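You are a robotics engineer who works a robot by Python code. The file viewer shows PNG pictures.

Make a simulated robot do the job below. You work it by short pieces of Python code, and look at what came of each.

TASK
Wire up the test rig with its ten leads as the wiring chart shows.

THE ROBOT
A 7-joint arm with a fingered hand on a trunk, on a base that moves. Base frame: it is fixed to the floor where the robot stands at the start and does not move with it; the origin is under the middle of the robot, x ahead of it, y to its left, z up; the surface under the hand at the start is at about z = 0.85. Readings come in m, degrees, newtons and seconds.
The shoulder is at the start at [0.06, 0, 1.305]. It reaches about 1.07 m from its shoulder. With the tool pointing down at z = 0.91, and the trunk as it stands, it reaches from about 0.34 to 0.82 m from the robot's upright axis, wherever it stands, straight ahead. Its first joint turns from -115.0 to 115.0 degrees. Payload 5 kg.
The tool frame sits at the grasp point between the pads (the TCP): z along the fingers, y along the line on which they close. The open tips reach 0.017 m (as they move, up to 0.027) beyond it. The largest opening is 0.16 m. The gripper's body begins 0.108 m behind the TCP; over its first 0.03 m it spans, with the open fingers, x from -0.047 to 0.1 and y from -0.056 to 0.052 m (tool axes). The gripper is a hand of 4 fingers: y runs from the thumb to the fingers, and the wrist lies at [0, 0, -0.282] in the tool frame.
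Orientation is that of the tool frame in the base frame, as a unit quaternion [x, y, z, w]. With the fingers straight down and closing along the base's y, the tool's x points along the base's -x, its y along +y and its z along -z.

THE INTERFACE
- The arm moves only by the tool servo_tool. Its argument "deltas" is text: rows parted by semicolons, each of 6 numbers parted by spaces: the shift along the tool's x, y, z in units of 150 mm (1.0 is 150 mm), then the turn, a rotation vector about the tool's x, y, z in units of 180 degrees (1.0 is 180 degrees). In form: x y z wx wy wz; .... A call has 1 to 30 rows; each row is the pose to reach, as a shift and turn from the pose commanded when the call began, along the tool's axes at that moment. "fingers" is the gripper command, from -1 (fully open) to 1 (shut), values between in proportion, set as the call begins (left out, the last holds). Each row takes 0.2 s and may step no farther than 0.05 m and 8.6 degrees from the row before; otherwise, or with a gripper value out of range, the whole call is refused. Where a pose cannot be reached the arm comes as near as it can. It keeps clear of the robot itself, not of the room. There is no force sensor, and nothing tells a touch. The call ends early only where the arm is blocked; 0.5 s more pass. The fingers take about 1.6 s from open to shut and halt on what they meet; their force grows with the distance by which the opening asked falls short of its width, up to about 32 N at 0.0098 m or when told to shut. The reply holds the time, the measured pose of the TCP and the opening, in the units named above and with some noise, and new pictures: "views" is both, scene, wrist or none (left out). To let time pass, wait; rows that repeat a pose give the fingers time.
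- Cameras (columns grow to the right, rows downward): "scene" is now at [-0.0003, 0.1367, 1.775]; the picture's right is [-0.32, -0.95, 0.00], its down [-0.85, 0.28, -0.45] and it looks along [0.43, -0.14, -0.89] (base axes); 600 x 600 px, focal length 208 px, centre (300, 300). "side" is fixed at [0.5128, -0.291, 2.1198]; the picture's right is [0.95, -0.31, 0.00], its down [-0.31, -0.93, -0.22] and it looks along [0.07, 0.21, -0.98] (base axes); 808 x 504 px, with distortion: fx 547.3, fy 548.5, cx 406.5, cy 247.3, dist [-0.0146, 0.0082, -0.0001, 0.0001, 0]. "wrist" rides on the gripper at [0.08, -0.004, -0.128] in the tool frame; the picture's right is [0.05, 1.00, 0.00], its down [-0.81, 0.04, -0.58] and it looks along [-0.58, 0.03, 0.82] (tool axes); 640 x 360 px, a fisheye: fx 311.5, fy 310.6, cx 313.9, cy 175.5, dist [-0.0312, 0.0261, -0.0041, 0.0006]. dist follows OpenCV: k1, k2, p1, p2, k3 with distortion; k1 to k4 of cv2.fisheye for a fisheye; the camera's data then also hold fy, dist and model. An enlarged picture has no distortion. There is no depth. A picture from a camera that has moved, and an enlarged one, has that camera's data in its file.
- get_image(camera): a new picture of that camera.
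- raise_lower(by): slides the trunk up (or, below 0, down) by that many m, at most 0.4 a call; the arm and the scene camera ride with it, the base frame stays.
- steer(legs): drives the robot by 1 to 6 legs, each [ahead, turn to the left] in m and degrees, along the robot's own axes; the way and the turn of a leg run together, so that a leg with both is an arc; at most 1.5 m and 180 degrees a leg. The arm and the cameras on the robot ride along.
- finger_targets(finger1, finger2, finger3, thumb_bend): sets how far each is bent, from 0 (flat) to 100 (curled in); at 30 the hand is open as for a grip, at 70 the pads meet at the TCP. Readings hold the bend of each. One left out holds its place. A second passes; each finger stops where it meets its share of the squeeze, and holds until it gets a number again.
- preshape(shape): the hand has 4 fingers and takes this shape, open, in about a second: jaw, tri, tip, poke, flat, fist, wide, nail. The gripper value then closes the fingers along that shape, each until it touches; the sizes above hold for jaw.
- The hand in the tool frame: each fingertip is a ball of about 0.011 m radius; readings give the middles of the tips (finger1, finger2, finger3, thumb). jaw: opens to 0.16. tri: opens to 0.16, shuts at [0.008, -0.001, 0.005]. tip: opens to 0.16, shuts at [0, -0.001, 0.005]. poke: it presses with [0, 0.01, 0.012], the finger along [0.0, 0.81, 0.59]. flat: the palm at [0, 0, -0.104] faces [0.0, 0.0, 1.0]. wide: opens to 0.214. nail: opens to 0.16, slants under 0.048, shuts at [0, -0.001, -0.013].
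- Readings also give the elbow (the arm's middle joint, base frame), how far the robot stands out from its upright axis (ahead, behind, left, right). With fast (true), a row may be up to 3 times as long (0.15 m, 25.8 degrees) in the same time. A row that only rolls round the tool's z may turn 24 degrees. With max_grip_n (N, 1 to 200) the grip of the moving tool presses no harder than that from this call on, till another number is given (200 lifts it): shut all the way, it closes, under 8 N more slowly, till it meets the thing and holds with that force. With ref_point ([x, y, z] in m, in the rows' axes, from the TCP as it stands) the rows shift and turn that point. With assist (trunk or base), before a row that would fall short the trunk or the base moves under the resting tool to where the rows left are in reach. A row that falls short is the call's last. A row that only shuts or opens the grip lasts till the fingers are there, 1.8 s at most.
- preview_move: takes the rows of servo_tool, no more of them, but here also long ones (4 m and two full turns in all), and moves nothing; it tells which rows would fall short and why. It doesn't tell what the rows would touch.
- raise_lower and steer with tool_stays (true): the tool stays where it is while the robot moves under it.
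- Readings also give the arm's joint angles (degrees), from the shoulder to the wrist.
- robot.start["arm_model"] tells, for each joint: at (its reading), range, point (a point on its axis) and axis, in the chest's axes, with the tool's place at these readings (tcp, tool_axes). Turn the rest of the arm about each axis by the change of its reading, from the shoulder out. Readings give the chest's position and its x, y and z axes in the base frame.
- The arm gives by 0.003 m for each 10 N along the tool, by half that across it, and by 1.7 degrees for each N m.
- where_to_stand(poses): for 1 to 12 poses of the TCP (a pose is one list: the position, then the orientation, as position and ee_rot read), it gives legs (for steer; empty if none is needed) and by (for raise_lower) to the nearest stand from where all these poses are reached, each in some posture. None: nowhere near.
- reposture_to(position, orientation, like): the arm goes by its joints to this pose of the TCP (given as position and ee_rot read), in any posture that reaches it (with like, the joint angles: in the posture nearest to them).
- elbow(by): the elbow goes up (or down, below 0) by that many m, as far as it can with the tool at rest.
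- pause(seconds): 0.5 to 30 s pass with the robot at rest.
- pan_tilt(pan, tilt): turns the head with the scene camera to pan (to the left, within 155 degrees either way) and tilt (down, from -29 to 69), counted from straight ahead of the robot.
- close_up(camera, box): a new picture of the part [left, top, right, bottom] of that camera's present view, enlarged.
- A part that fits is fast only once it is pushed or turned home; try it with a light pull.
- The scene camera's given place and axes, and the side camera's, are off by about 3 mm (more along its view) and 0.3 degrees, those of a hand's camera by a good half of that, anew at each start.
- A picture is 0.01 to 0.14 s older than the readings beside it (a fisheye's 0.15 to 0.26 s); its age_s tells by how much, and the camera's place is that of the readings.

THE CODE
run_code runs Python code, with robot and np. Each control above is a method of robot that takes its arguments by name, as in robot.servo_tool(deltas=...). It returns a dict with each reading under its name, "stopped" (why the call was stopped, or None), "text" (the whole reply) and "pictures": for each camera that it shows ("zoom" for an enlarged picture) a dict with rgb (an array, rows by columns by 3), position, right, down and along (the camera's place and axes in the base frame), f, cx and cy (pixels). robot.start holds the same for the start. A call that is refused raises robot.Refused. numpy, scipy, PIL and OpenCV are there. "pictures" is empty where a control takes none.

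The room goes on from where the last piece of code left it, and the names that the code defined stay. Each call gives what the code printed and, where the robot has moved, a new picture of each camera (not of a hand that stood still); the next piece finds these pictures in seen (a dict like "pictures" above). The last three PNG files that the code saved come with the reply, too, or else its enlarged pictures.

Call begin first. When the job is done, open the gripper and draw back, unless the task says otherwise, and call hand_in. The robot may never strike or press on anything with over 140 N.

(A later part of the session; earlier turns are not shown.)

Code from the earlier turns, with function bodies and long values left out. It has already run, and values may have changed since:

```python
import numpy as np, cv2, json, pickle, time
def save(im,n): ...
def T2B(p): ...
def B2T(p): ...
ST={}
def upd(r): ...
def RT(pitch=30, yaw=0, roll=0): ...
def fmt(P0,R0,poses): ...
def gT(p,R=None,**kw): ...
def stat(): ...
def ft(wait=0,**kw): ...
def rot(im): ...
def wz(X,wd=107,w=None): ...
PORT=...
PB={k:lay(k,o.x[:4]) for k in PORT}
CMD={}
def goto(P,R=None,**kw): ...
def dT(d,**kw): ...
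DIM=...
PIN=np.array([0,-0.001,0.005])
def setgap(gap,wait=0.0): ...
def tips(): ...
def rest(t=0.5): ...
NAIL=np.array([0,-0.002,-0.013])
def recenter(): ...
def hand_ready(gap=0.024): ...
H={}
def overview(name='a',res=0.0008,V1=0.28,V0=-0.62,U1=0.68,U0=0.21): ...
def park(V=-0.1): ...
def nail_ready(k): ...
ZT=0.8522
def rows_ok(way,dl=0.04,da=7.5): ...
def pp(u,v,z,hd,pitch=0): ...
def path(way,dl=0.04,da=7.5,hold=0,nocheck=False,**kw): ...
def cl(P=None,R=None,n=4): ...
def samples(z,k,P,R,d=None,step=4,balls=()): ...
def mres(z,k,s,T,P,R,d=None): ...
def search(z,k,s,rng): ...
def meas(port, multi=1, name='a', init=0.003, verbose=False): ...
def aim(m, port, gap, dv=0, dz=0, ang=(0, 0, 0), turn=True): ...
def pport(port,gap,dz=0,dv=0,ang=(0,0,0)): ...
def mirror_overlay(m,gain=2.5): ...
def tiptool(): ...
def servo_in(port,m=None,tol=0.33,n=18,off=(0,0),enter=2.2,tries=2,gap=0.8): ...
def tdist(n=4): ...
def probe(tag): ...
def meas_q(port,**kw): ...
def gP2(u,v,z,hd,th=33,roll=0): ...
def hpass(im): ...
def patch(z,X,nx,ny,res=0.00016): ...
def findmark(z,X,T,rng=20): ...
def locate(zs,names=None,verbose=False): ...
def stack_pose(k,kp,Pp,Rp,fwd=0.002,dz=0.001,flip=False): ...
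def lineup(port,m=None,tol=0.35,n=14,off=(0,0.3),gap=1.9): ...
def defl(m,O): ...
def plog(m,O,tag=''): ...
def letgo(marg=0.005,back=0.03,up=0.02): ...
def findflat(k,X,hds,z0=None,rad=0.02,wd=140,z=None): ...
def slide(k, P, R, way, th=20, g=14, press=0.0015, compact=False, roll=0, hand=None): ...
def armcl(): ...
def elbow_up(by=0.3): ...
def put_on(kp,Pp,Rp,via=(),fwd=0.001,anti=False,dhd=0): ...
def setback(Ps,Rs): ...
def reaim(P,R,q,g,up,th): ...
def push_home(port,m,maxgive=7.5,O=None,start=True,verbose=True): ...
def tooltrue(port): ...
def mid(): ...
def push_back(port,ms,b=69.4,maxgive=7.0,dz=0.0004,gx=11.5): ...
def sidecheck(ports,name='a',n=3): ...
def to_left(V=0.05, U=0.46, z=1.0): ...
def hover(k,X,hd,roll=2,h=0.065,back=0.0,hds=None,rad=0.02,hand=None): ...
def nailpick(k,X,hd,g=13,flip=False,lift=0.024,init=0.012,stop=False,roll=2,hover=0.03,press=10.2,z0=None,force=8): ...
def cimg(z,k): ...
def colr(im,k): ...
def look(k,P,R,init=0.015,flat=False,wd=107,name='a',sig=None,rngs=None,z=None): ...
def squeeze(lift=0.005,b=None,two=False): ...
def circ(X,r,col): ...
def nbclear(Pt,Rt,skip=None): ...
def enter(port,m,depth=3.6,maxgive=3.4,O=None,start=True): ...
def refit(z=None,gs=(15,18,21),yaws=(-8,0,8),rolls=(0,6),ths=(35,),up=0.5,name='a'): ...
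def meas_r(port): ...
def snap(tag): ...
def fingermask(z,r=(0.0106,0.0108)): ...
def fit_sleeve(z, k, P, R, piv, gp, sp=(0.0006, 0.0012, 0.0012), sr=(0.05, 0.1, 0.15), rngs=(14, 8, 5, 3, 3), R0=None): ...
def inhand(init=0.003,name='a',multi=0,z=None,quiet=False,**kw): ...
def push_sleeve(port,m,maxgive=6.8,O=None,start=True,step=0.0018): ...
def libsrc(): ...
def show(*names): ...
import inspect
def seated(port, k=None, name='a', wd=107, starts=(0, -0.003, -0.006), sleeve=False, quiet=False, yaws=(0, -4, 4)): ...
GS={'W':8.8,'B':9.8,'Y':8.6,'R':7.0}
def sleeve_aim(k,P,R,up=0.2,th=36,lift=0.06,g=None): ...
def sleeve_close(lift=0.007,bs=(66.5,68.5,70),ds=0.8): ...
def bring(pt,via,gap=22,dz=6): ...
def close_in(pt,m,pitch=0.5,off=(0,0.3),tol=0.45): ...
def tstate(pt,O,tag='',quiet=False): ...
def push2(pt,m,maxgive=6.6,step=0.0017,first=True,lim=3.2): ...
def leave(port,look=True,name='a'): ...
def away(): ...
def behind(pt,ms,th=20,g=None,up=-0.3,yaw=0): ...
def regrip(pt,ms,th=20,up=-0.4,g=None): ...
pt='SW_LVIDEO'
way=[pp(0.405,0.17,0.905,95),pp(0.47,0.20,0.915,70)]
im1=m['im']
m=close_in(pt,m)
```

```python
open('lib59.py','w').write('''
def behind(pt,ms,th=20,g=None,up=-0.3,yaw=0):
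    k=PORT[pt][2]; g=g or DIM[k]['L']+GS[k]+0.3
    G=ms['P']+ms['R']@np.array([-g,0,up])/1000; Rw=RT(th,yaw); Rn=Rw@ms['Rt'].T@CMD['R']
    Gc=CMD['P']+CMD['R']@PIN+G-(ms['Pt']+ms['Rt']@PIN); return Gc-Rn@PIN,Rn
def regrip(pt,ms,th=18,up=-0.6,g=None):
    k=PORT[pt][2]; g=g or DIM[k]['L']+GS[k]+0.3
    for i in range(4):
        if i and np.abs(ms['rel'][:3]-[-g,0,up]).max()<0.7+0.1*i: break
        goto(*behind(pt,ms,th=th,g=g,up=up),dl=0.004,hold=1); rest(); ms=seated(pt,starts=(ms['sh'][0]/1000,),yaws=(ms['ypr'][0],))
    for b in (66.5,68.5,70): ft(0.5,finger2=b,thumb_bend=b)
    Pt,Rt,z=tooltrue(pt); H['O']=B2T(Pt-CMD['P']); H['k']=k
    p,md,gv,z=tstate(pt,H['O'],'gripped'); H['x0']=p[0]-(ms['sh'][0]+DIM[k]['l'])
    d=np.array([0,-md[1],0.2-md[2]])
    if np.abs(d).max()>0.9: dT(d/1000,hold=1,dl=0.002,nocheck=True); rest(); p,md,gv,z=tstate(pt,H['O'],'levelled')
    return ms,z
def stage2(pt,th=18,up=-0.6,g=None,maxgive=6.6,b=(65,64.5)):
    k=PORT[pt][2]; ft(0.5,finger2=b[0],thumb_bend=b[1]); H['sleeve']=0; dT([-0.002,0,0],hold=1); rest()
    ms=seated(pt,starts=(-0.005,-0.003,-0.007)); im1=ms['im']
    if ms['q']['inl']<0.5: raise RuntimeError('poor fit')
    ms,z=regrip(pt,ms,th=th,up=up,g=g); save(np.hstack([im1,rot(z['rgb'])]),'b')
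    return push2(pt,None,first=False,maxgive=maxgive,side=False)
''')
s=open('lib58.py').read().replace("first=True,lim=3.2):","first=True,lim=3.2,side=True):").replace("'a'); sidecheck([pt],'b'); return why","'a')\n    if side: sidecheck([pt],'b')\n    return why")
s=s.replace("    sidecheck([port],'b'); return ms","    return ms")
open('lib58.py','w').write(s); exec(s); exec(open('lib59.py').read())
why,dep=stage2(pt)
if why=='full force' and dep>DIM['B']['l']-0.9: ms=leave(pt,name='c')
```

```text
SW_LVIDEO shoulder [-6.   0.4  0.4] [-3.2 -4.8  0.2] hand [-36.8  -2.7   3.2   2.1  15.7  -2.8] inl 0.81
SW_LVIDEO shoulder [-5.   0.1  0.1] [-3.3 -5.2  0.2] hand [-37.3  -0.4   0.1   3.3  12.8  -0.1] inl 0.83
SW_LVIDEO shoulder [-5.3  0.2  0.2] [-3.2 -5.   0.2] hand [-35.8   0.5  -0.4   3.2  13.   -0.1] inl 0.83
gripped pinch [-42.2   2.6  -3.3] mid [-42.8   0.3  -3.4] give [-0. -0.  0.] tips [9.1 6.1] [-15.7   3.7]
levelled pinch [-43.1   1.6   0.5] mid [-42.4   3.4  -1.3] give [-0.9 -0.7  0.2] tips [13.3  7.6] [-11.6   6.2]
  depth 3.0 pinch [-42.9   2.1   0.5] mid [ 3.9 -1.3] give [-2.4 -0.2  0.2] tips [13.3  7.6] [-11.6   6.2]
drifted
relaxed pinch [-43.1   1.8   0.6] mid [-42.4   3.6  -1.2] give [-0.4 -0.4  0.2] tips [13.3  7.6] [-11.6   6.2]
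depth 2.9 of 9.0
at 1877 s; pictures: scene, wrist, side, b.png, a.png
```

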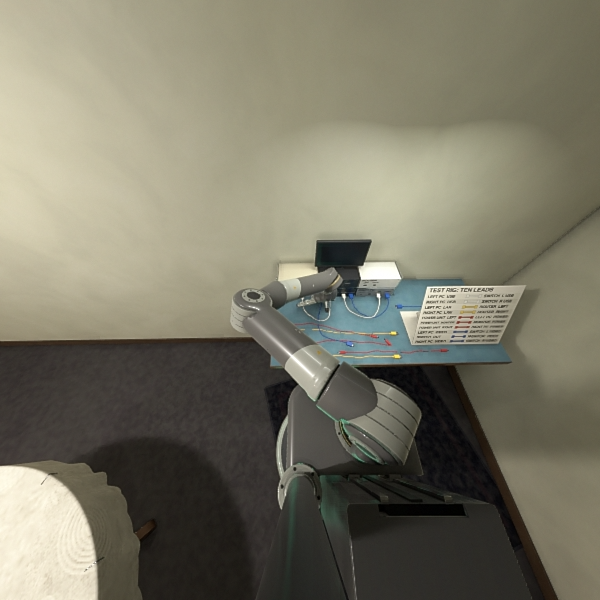

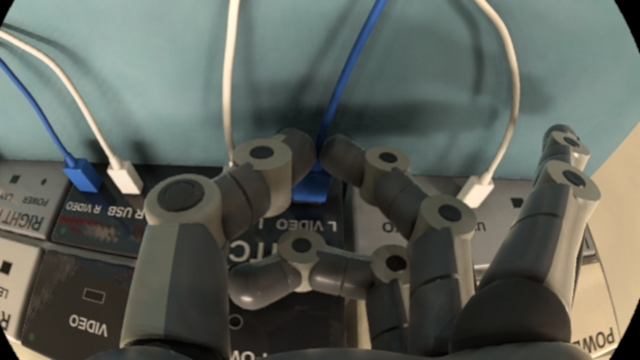

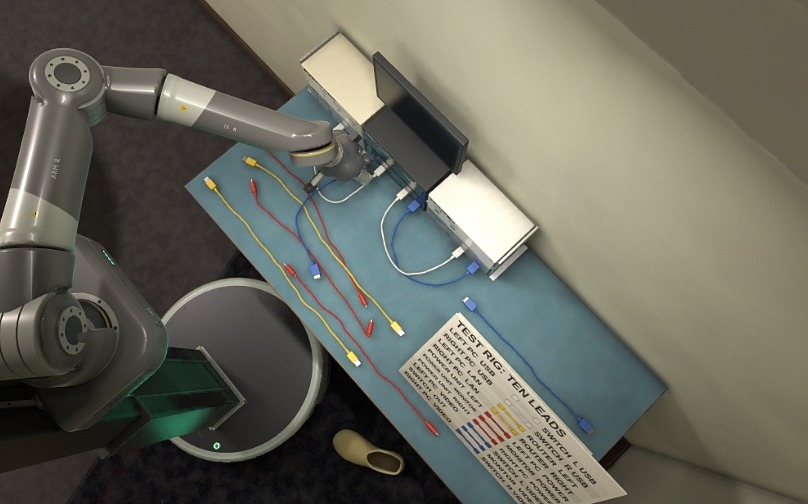

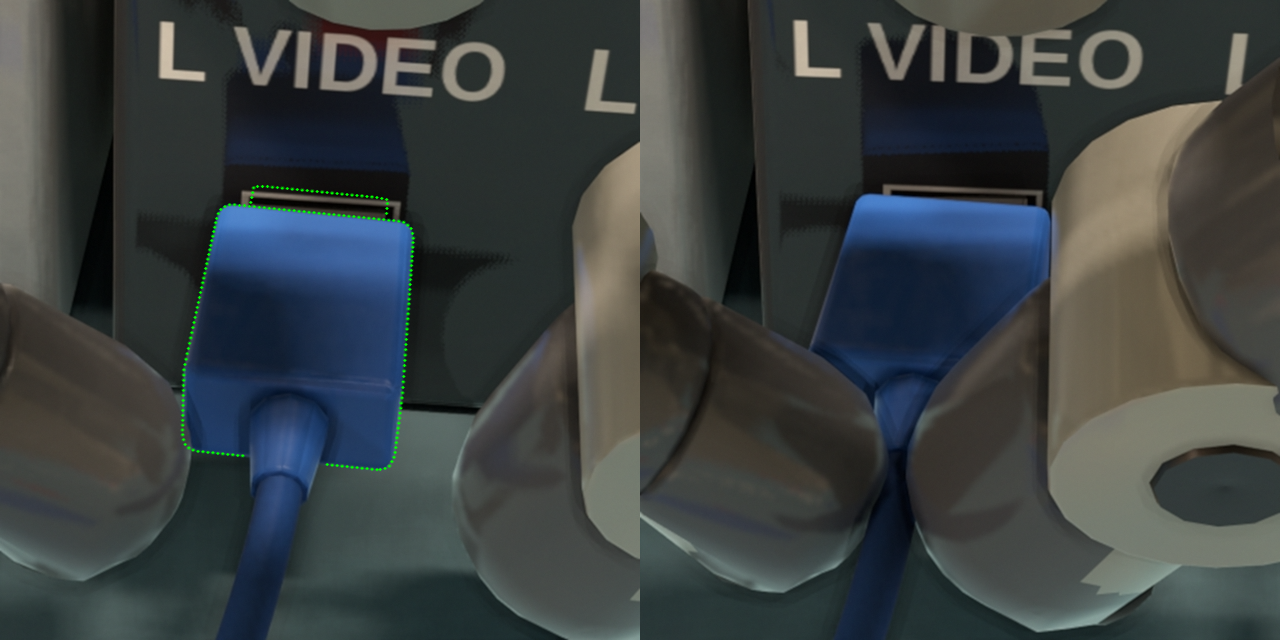

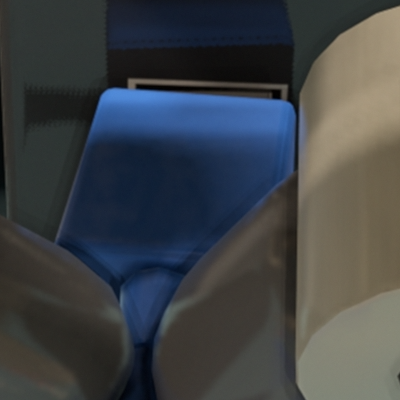

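```python
def centre(pt,zt=0.2,tol=0.8,n=3):
    p,md,gv,z=tstate(pt,H['O'],quiet=True)
    for i in range(n):
        d=np.array([0,-md[1],zt-md[2]])
        if np.abs(d).max()<tol+0.15*i: break
        dT(d*[0,0.65,0.8]/1000,hold=1,dl=0.002,nocheck=True); rest(); p,md,gv,z=tstate(pt,H['O'],'centred')
    return z
z=centre(pt); save(rot(z['rgb']),'b')
why,dep=push2(pt,None,first=False,side=False)
```

```text
centred pinch [-42.7  -0.1   1.7] mid [-42.5   4.6   0.8] give [0.  0.1 0.2] tips [15.4  6.6] [-8.   5.3]
centred pinch [-42.8  -3.1   1.7] mid [-41.8  -8.3  -0.8] give [-0.2  0.1  0.7] tips [10.2  8.2] [-22.7   7.2]
centred pinch [-41.3   1.6   1.3] mid [-40.9  -2.6  -0.9] give [ 1.3 -0.6 -0.5] tips [12.3  7.3] [-22.7   7.2]
  depth 4.6 pinch [-41.3   2.5   2.3] mid [-4.  -0.4] give [-0.3  0.3  0.5] tips [8.9 8.6] [-23.9   7. ]
drifted
relaxed pinch [-40.2   2.5   1.9] mid [-41.1  -9.3   4.9] give [ 1.   0.1 -0.2] tips [10.8  6. ] [-36.4  -2.3]
depth 5.7 of 9.0
at 1885 s; pictures: scene, wrist, side, b.png, a.png
```

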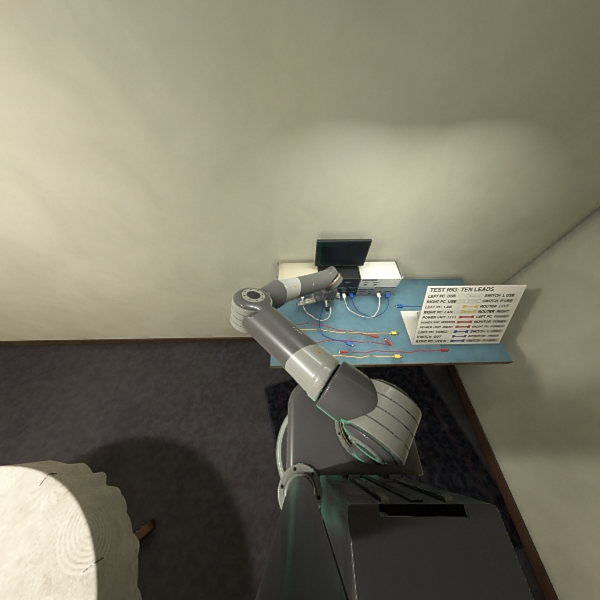

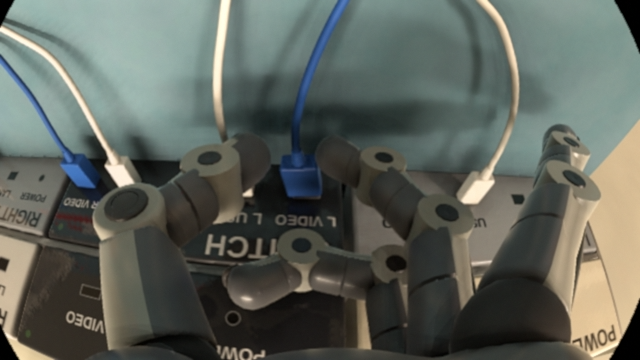

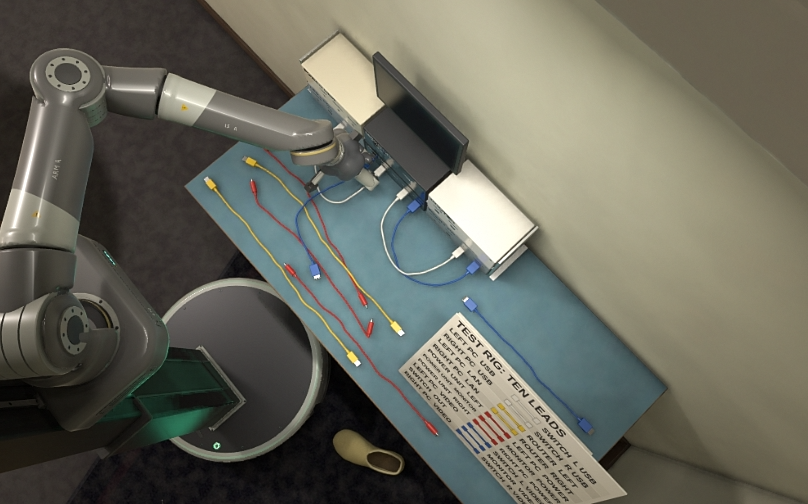

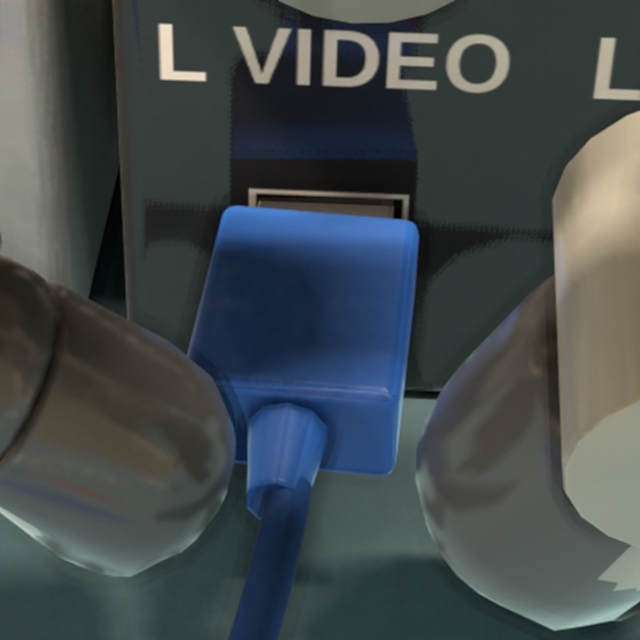

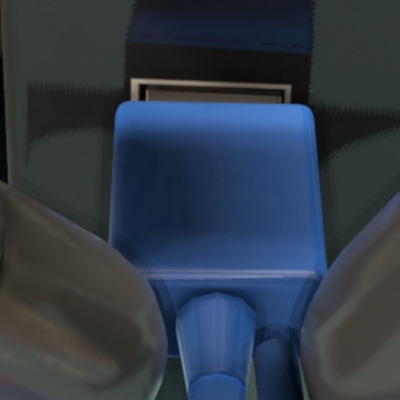

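```python
for i in range(4):
    rest(); a,c=tips(); print((a*1000).round(1),(c*1000).round(1),ST['bend'])
print(ST['text'][-900:] if 'text' in ST else '')
save(rot(wz(PB[pt]-T2B([0.03,0.015,0]),200)['rgb']),'a')
```

```text
[ 0.2 10.8  6. ] [  0.7 -40.1  -7.2] [0.0, 70.0, 100.0, 45.0]
[ 0.2 10.8  6. ] [ -0.1 -44.2  -9.8] [0.0, 70.0, 100.0, 45.0]
[ 0.2 10.8  6. ] [ -0.1 -44.2  -9.8] [0.0, 70.0, 100.0, 45.0]
[ 0.2 10.8  6. ] [ -0.1 -44.2  -9.8] [0.0, 70.0, 100.0, 45.0]
at 1887 s; pictures: scene, wrist, side, a.png
```

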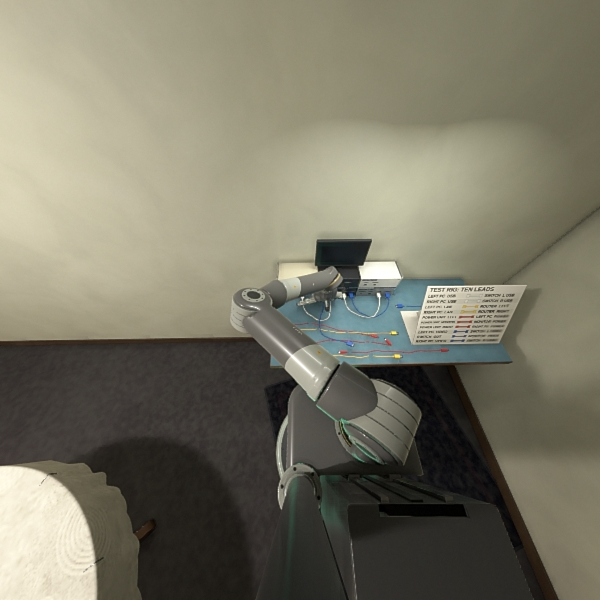

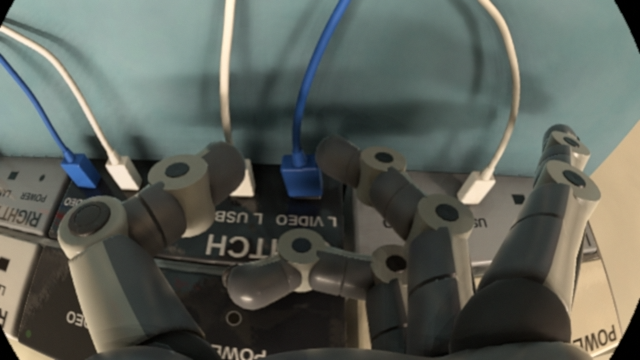

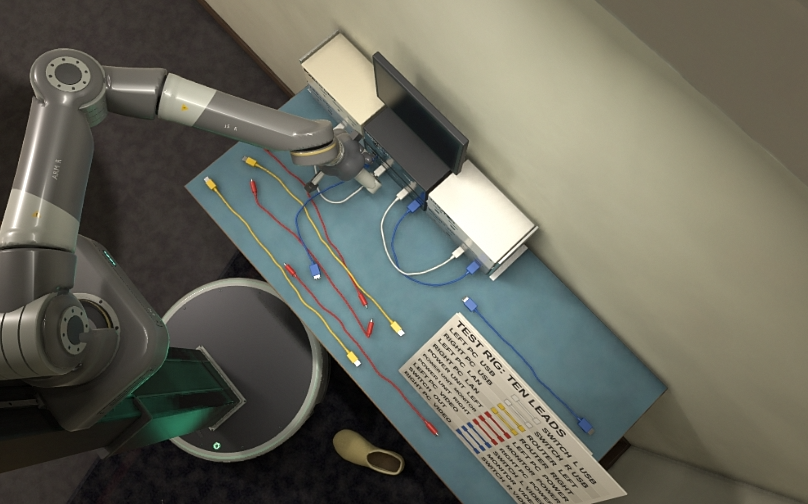

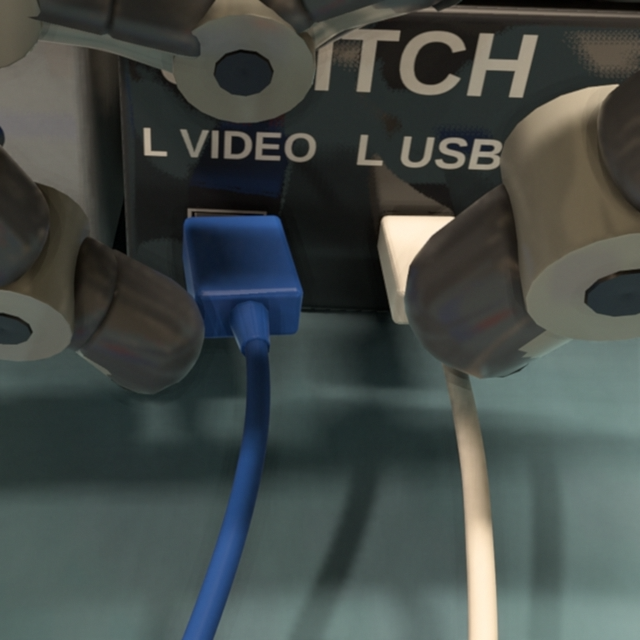

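```python
ft(0.5,finger2=65); dT([-0.004,0,0.03],dl=0.008); hand_ready(0.02); rest()
ms=seated(pt,starts=(-0.005,-0.003,-0.007)); im1=ms['im']; m2=seated('SW_LUSB',starts=(0,-0.002)); save(np.hstack([im1,m2['im']]),'a'); print(ST['fingertips'])
```

```text
hand [0.0, 65.0, 100.0, 65.0] (array([0.    , 0.021 , 0.0067]), array([-0.0004, -0.0231,  0.0042]))
SW_LVIDEO shoulder [-5.3 -0.7  0.6] [8.6 0.3 1.5] hand [-38.4  10.   30.7  -8.6  18.5  -1.5] inl 0.76
SW_LUSB shoulder [-0.9  0.5  0.6] [ 1.9 -0.1 -0.7] hand [-42.2  43.2  31.7  -1.8  17.7   0.6] inl 0.39
[[0.0304, 0.1255, -0.0162], [0.0, 0.021, 0.0067], [-0.0299, -0.0252, -0.0539], [-0.0004, -0.0231, 0.0042]]
at 1899 s; pictures: scene, wrist, side, a.png
```

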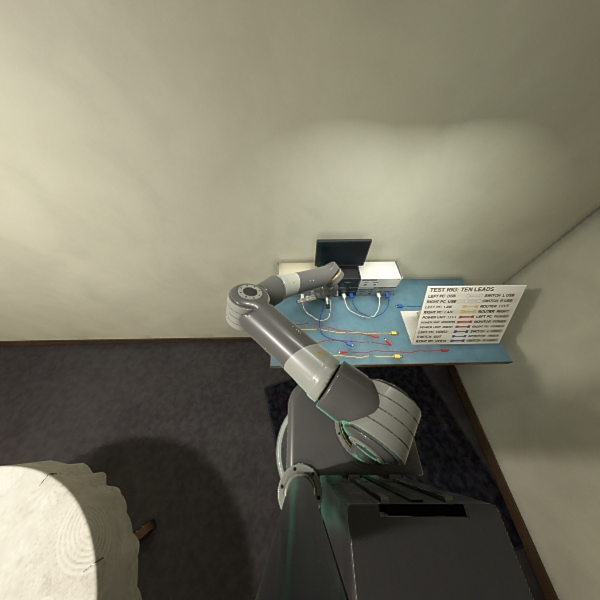

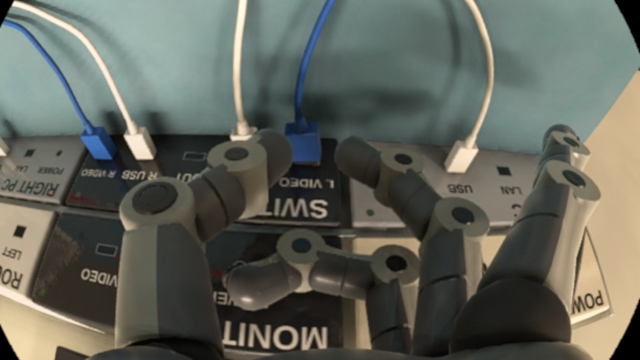

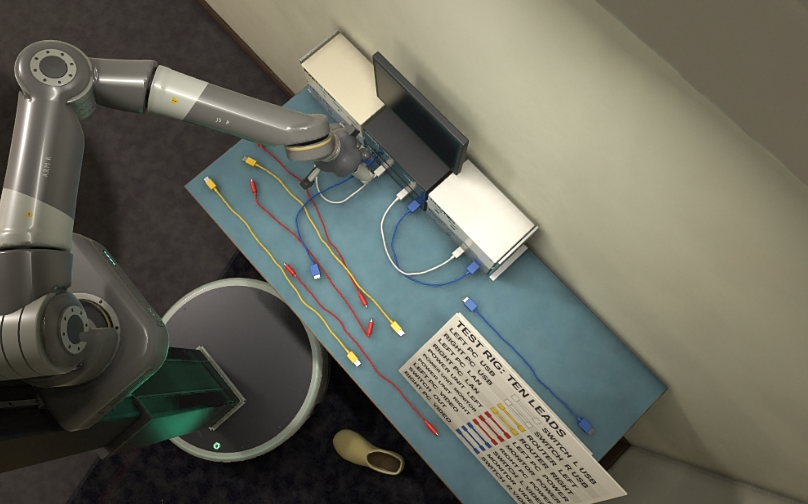

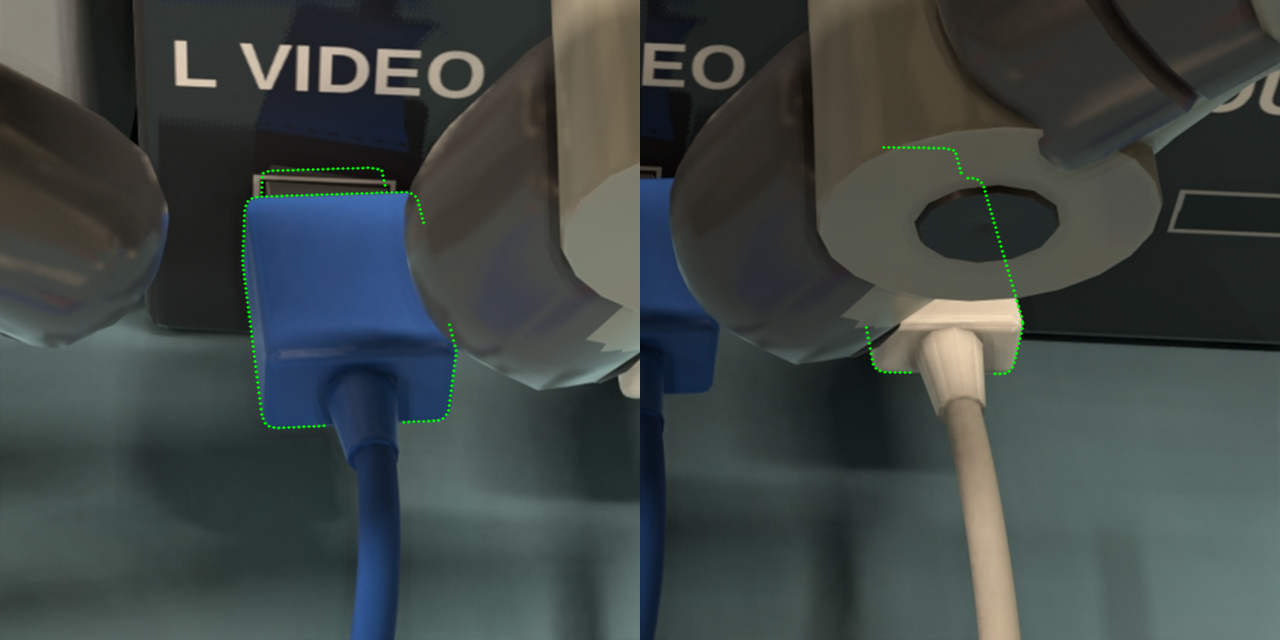

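```python
def cage(pt,ms,th=18,up=-0.3,gx=11.3,b=69.3):
    k=PORT[pt][2]; g=DIM[k]['L']+gx
    for i in range(4):
        if i and np.abs(ms['rel'][:3]-[-g,0,up]).max()<0.8+0.15*i: break
        goto(*behind(pt,ms,th=th,g=g,up=up),dl=0.005,hold=1); rest(); ms=seated(pt,starts=(ms['sh'][0]/1000,),yaws=(ms['ypr'][0],))
    ft(0.5,finger2=67,thumb_bend=67); ft(0.5,finger2=b,thumb_bend=b)
    Pt,Rt,z=tooltrue(pt); H['O']=B2T(Pt-CMD['P']); H['k']=k
    p,md,gv,z=tstate(pt,H['O'],'caged'); H['x0']=-(DIM[k]['L']+DIM[k]['l']+GS[k]+0.8)
    for i in range(4):
        d=np.array([0,-md[1],0.2-md[2]])
        if np.abs(d).max()<0.8+0.1*i: break
        dT(np.clip(d*0.85,-2.5,2.5)/1000,hold=1,dl=0.002,nocheck=True); rest(); p,md,gv,z=tstate(pt,H['O'],'centred')
    return ms,z
ms,z=cage(pt,ms); save(np.hstack([ms['im'],rot(z['rgb'])]),'a')
```

```text
SW_LVIDEO shoulder [-6.5 -0.9  1.3] [8.7 0.9 1.6] hand [-36.7  -0.2  -1.   -8.6  19.1  -1.6] inl 0.87
SW_LVIDEO shoulder [-6.6 -0.9  1.3] [8.7 1.  1.6] hand [-38.1   0.4  -0.5  -8.6  19.1  -1. ] inl 0.87
caged pinch [-44.4  -6.2   1.7] mid [-44.9  -6.3   1.3] give [-0. -0.  0.] tips [12.3  6.6] [-14.6   3.9]
centred pinch [-44.3  -4.4   0.5] mid [-44.8  -4.5   0.1] give [ 0.1 -0.7 -0.2] tips [12.3  6.6] [-14.6   3.9]
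centred pinch [-43.9  -2.3   1.1] mid [-44.4  -2.4   0.7] give [ 0.5 -1.1  0.2] tips [12.3  6.6] [-14.6   3.9]
centred pinch [-43.9  -0.1  -0.2] mid [-44.3  -0.2  -0.6] give [ 0.5 -1.  -0.6] tips [12.3  6.6] [-14.6   3.9]
at 1909 s; pictures: scene, wrist, side, a.png
```

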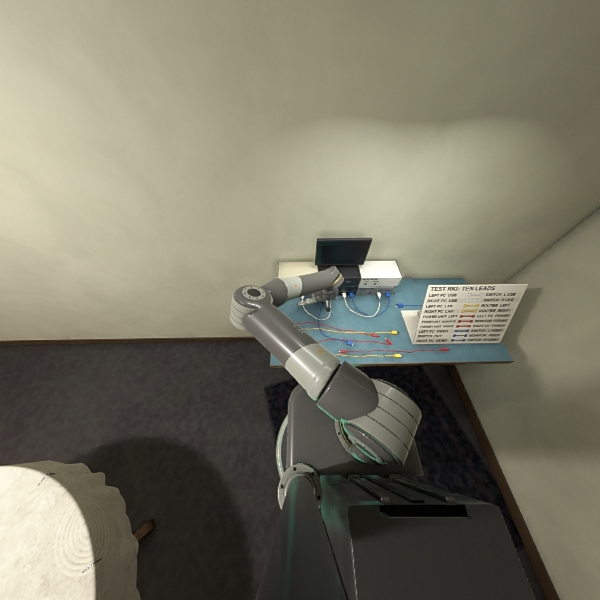

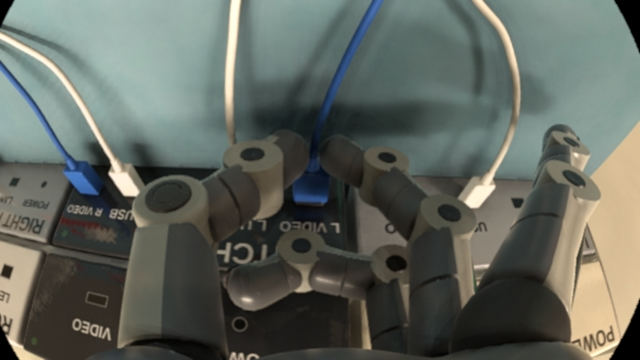

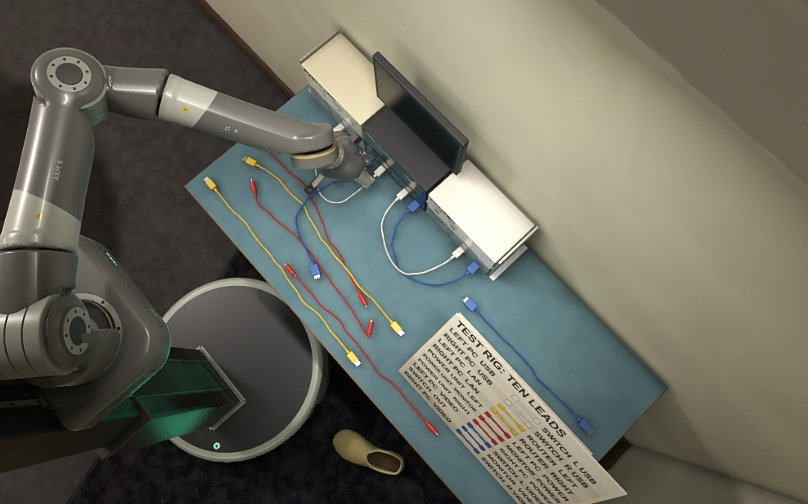

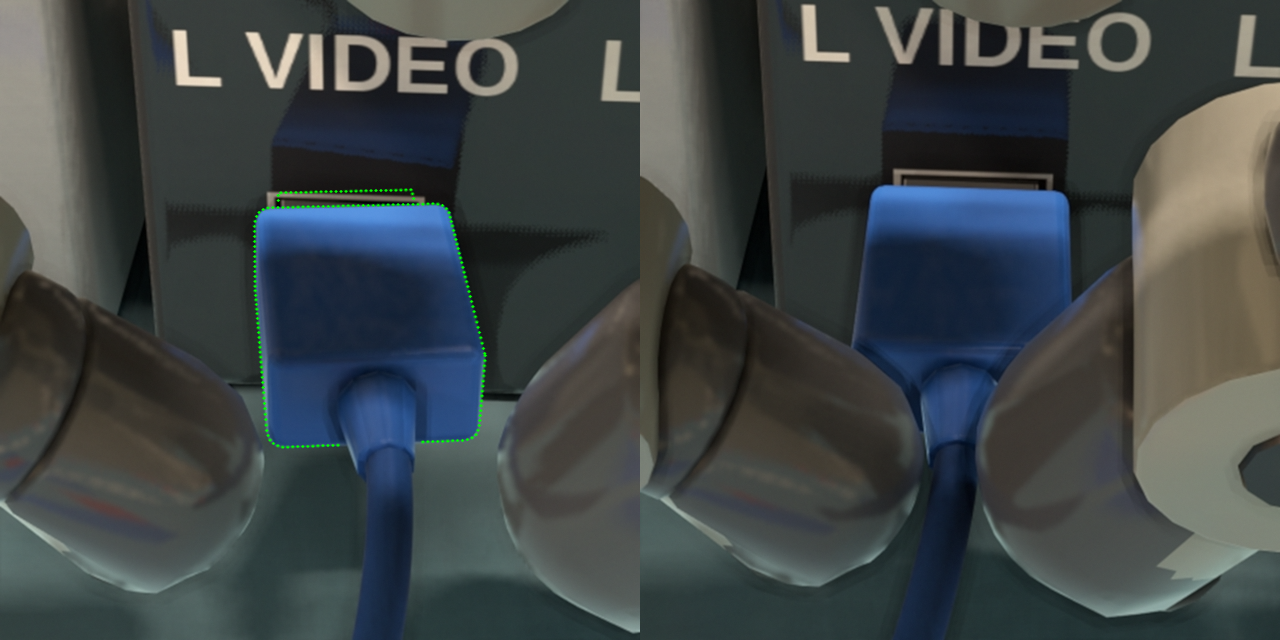

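```python
why,dep=push2(pt,None,first=False,side=False,lim=4)
```

```text
depth 2.5 pinch [-43.2   0.   -0.2] mid [-0.3 -0.9] give [-0.5 -0.9 -0.6] tips [12.3  6.6] [-15.    4.7]
  depth 2.8 pinch [-42.9  -0.7   0.2] mid [-0.7 -0.1] give [-1.8 -1.6 -0.3] tips [12.9  6.2] [-15.    4.3]
  depth 4.8 pinch [-40.9   1.   -0.1] mid [-5.5  0.1] give [-1.6  0.1 -0.6] tips [13.   5.8] [-28.    3.5]
drifted
relaxed pinch [-41.7   0.4   0. ] mid [-41.8  -4.1   0.2] give [-1.  -0.6 -0.1] tips [17.1  6.7] [-28.    2.8]
depth 4.0 of 9.0
at 1915 s; pictures: scene, wrist, side, a.png
```

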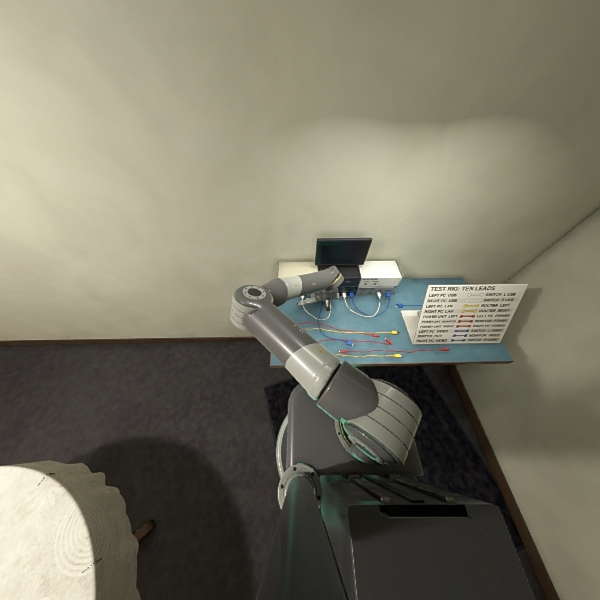

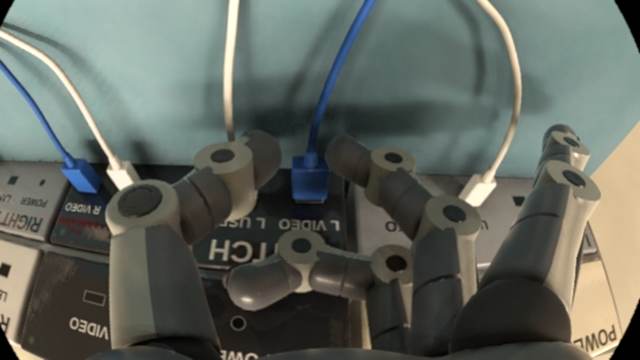

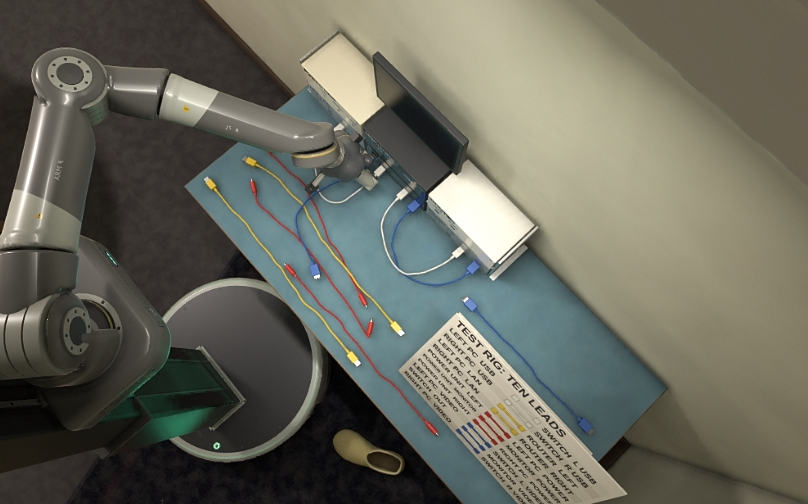

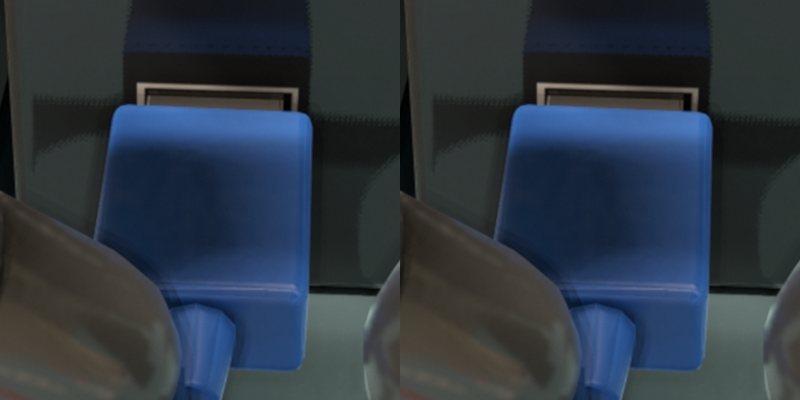

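```python
def shove(pt,give=6.0,extra=0.0,keep=0.5):
    k=H['k']; p,md,gv,z=tstate(pt,H['O'],'before'); im0=rot(z['rgb'])
    home=-(DIM[k]['L']+GS[k]+0.3); d=home-(p[0]-gv[0])+give+extra
    P0,R0=CMD['P'],CMD['R']; P1=P0+T2B([d/1000,0,0]); P2=P0+T2B([(d-give-extra-keep)/1000,0,0])
    r=upd(robot.servo_tool(deltas=fmt(P0,R0,[(P1,R0),(P1,R0),(P2,R0),(P2,R0)]))); CMD['P']=P2
    if r['stopped']: print('STOPPED',r['stopped'])
    rest(); p,md,gv,z=tstate(pt,H['O'],'after %.1f'%d); save(np.hstack([im0[100:500,120:520],rot(z['rgb'])[100:500,120:520]]),'a'); return p,md,gv
dT([-0.003,0,0],hold=1); setgap(0.02,0.5); rest(); ms=seated(pt,starts=(-0.005,-0.007))
ms,z=cage(pt,ms,th=24,gx=10.8,b=69.8); save(np.hstack([ms['im'],rot(z['rgb'])]),'b')
a,c=tips()
if np.linalg.norm(a-c)<0.028: p,md,gv=shove(pt)
```

```text
SW_LVIDEO shoulder [-6.  -0.3  0.7] [ 1.5 -2.8 -0.7] hand [-37.6   1.9   0.6  -1.5  15.2   1. ] inl 0.83
SW_LVIDEO shoulder [-6.4 -0.3  0.5] [ 1.5 -2.6 -0.7] hand [-37.1  -0.2   0.5  -1.5  21.3   0.4] inl 0.94
caged pinch [-43.7  -1.4  -0.5] mid [-43.5  -1.2  -0.7] give [ 0. -0.  0.] tips [12.9  6.4] [-14.5   4.2]
centred pinch [-43.8  -0.2  -0.6] mid [-43.6  -0.   -0.9] give [-0.   0.2 -0.9] tips [12.9  6.4] [-14.5   4.2]
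centred pinch [-43.6  -0.1   0.6] mid [-43.4   0.1   0.4] give [ 0.1  0.3 -0.6] tips [12.9  6.4] [-14.5   4.2]
before pinch [-43.6  -0.1   0.6] mid [-43.4   0.1   0.4] give [ 0.1  0.3 -0.6] tips [12.9  6.4] [-14.5   4.2]
after 13.5 pinch [-37.4  -0.    1.2] mid [-37.   -0.3   0.3] give [-0.7  0.3 -0. ] tips [12.   7.8] [-14.5   4.2]
at 1925 s; pictures: scene, wrist, side, b.png, a.png
```

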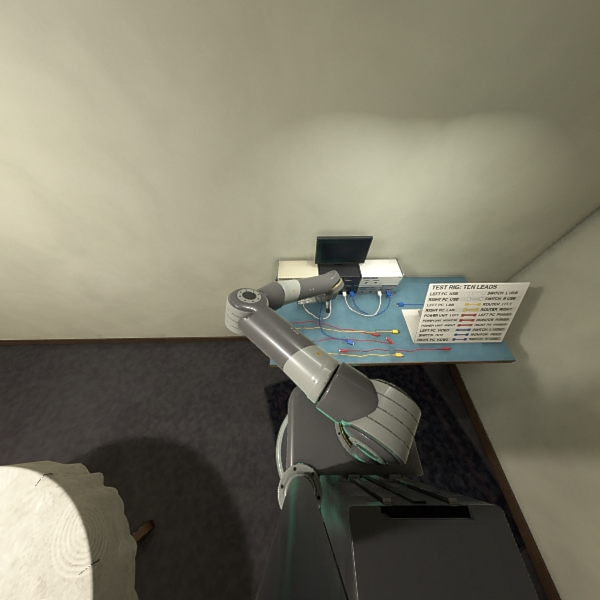

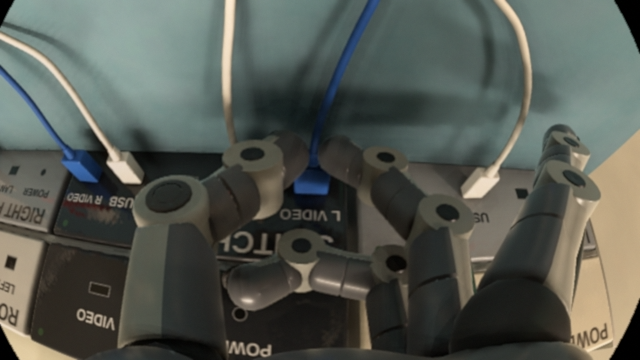

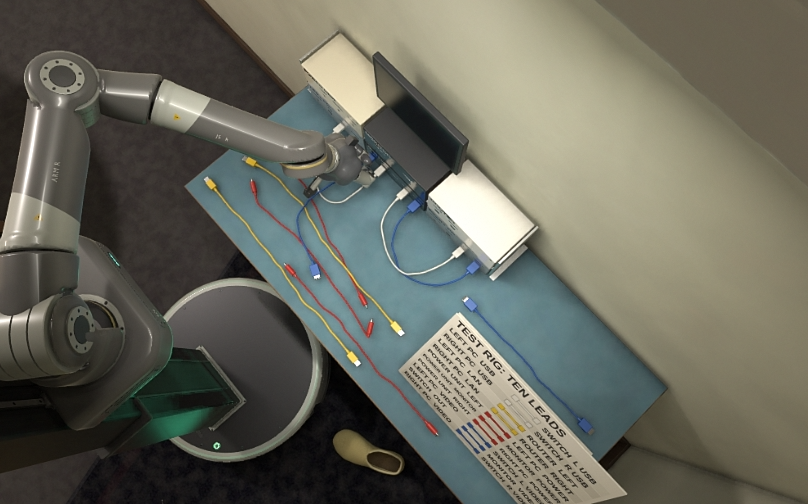

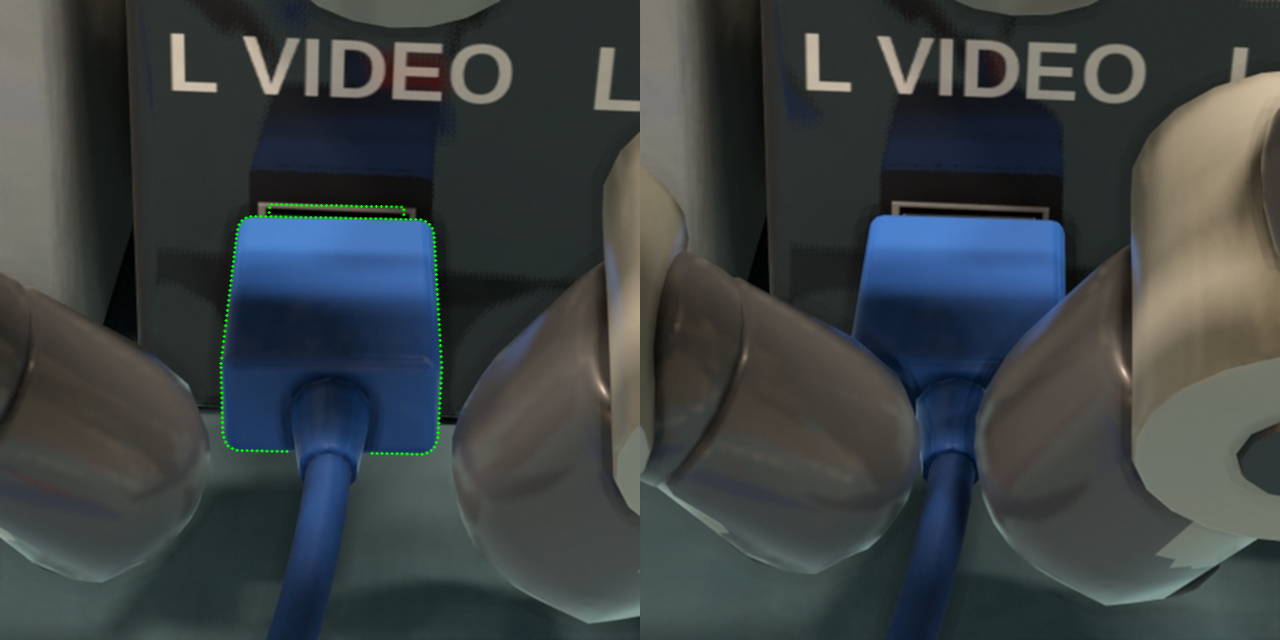

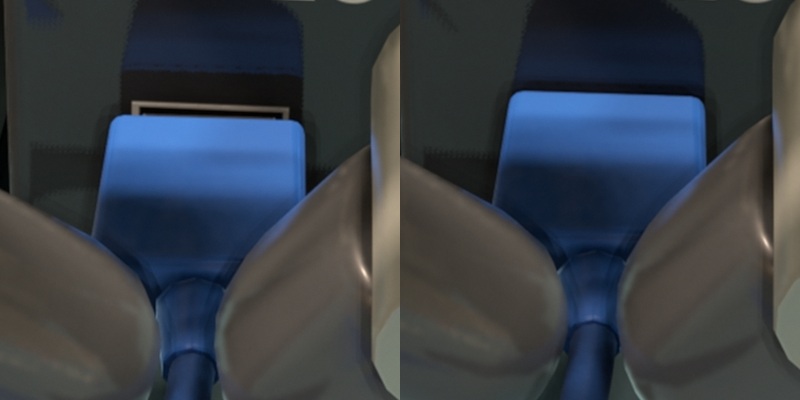

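```python
open('lib60.py','w').write(inspect.getsource(shove)+inspect.getsource(cage)+inspect.getsource(centre))
ms=leave(pt,name=None); away(); park(); rest(); overview('b'); sidecheck(['LPC_USB','SW_LVIDEO','SW_LUSB','SW_RUSB'],'c'); stat()
```

```text
SW_LVIDEO shoulder [-1.9  0.1  1.3] [-0.  -1.3 -0.6] hand [-37.1  -0.7  17.6   0.1  22.6   0.5] inl 0.83
T pos [0.4505 0.4197 1.151 ] z [ 0.3454  0.0032 -0.9384] y [0.0062 1.     0.0057] w 0.1407 bend [0.0, 64.0, 100.0, 63.0] q [-97.5, 70.1, -81.9, 85.8, -94.2, -75.8, 126.6] t 1935.2
at 1935 s; pictures: scene, wrist, side, b.png, c.png
```

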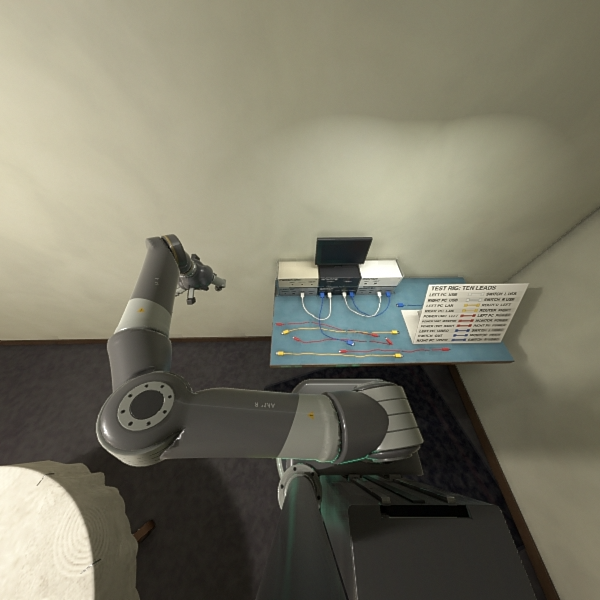

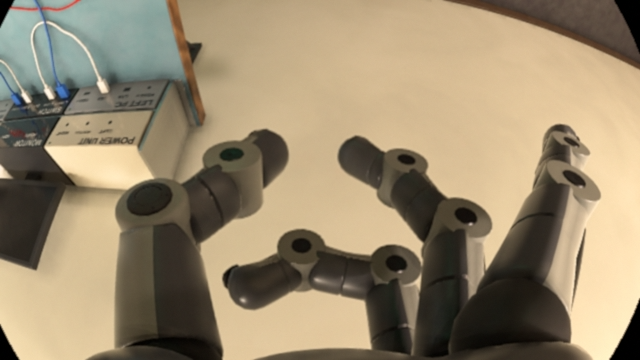

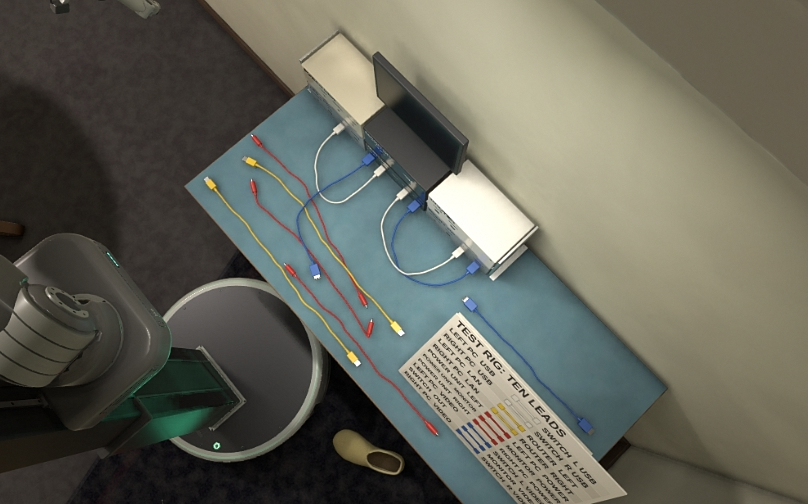

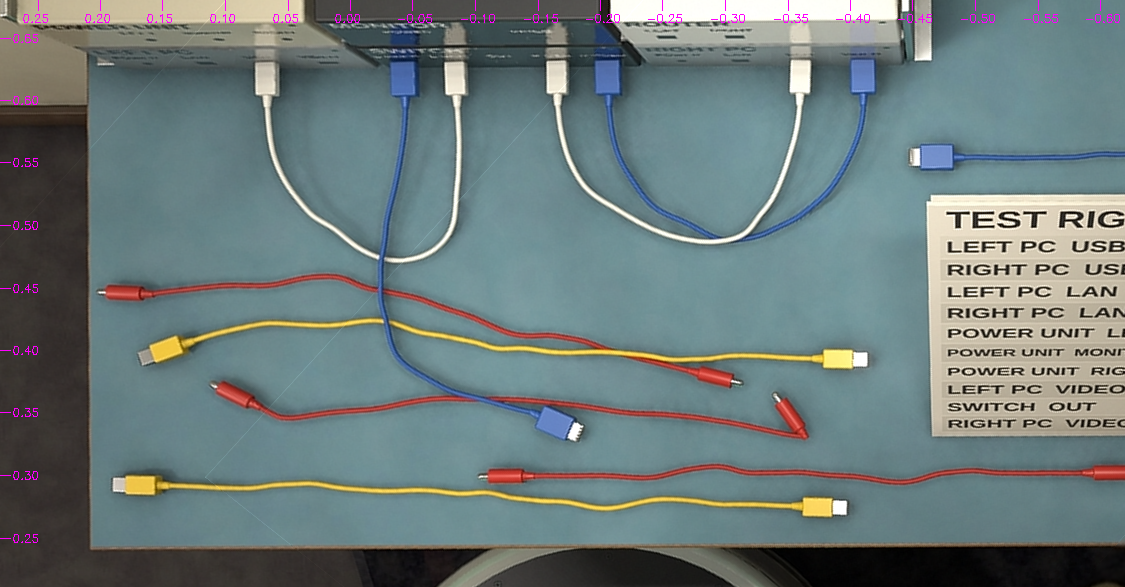

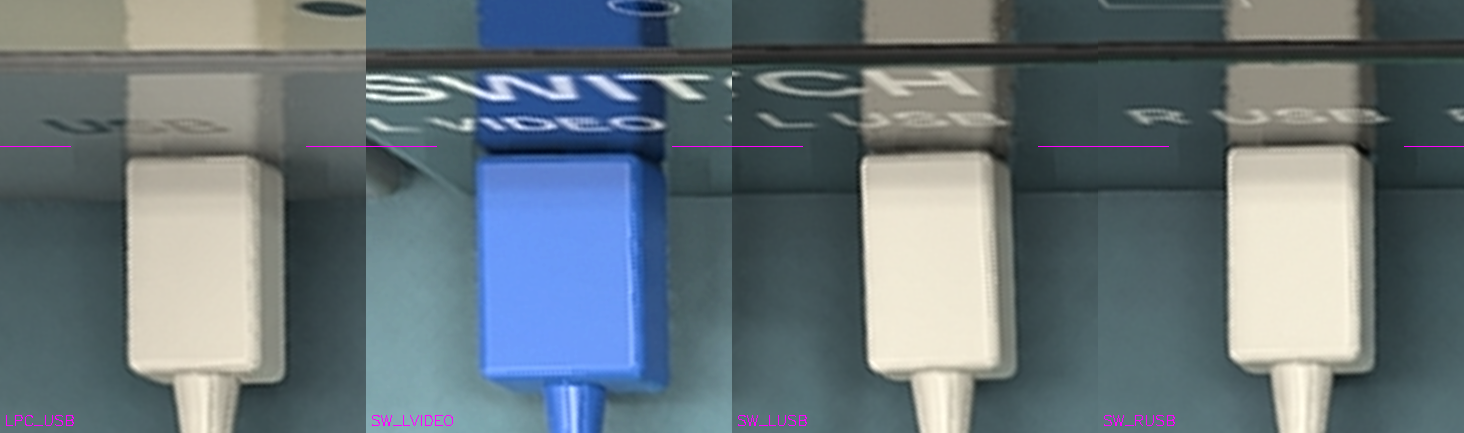

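```python
gT([0.46,0.15,1.08],RT(20,0)); elbow_up(0.2); nail_ready('B'); to_left(0.05,0.44,1.0)
way=[(T2B([0.44,0.10,0.98]),RT(0,60)),(T2B([0.42,0.13,0.96]),RT(0,0)),(T2B([0.41,0.14,0.95]),RT(0,-68,2))]
print(rows_ok(way)); path(way)
Py,Ry,q=hover('Y',(0.403,0.144),110,back=-0.0,hand=-70); im1=q['im']
R=RT(0,65,2); way=[(T2B([0.40,0.05,0.95]),RT(0,0)),(T2B([0.342,-0.165,ZT+0.08])-R@NAIL,R)]
print(rows_ok(way)); path(way); rest(); recenter(); stat(); print(armcl())
ok=nailpick('B',(0.3365,-0.177),-115,g=13,flip=True,press=14.5); print(ok); save(im1,'b')
```

```text
('elbow', [0.11, 0.1, 1.64], 'chart', 614, 'mon', 330) [-62.2, 28.2, -35.1, 123.0, -156.7, -19.3, 110.1]
True
found Y [0.4003 0.1542 0.8592] [109.3  -0.5  -0.1] inl 0.87
True
T pos [ 0.3375 -0.1658  0.9188] z [-0.0271  0.0156 -0.9995] y [-0.9045  0.4254  0.0311] w 0.0309 bend [1.0, 68.0, 1.0, 53.0] q [-55.8, 103.3, -77.7, 132.4, -37.2, -111.2, -17.5] t 1964.3
('elbow', [0.23, 0.21, 1.2], 'chart', 284, 'mon', 282)
found B [ 0.3402 -0.1748  0.8571] [-114.2   -0.1    0.1] inl 0.81
[-12.9  -0.    9.5] h 14.9 inl 0.83
   in hand [-13.4  -1.2  -5.9] [179.5   0.9  -2. ] inl 0.70 sc 109 T [ 0.34   -0.1754  0.8794] [-113.6   -0.8   -3.9]
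gap 35.3 [13.0, 73.0, 15.0, 57.0]
True
at 1974 s; pictures: scene, wrist, side, a.png, b.png
```

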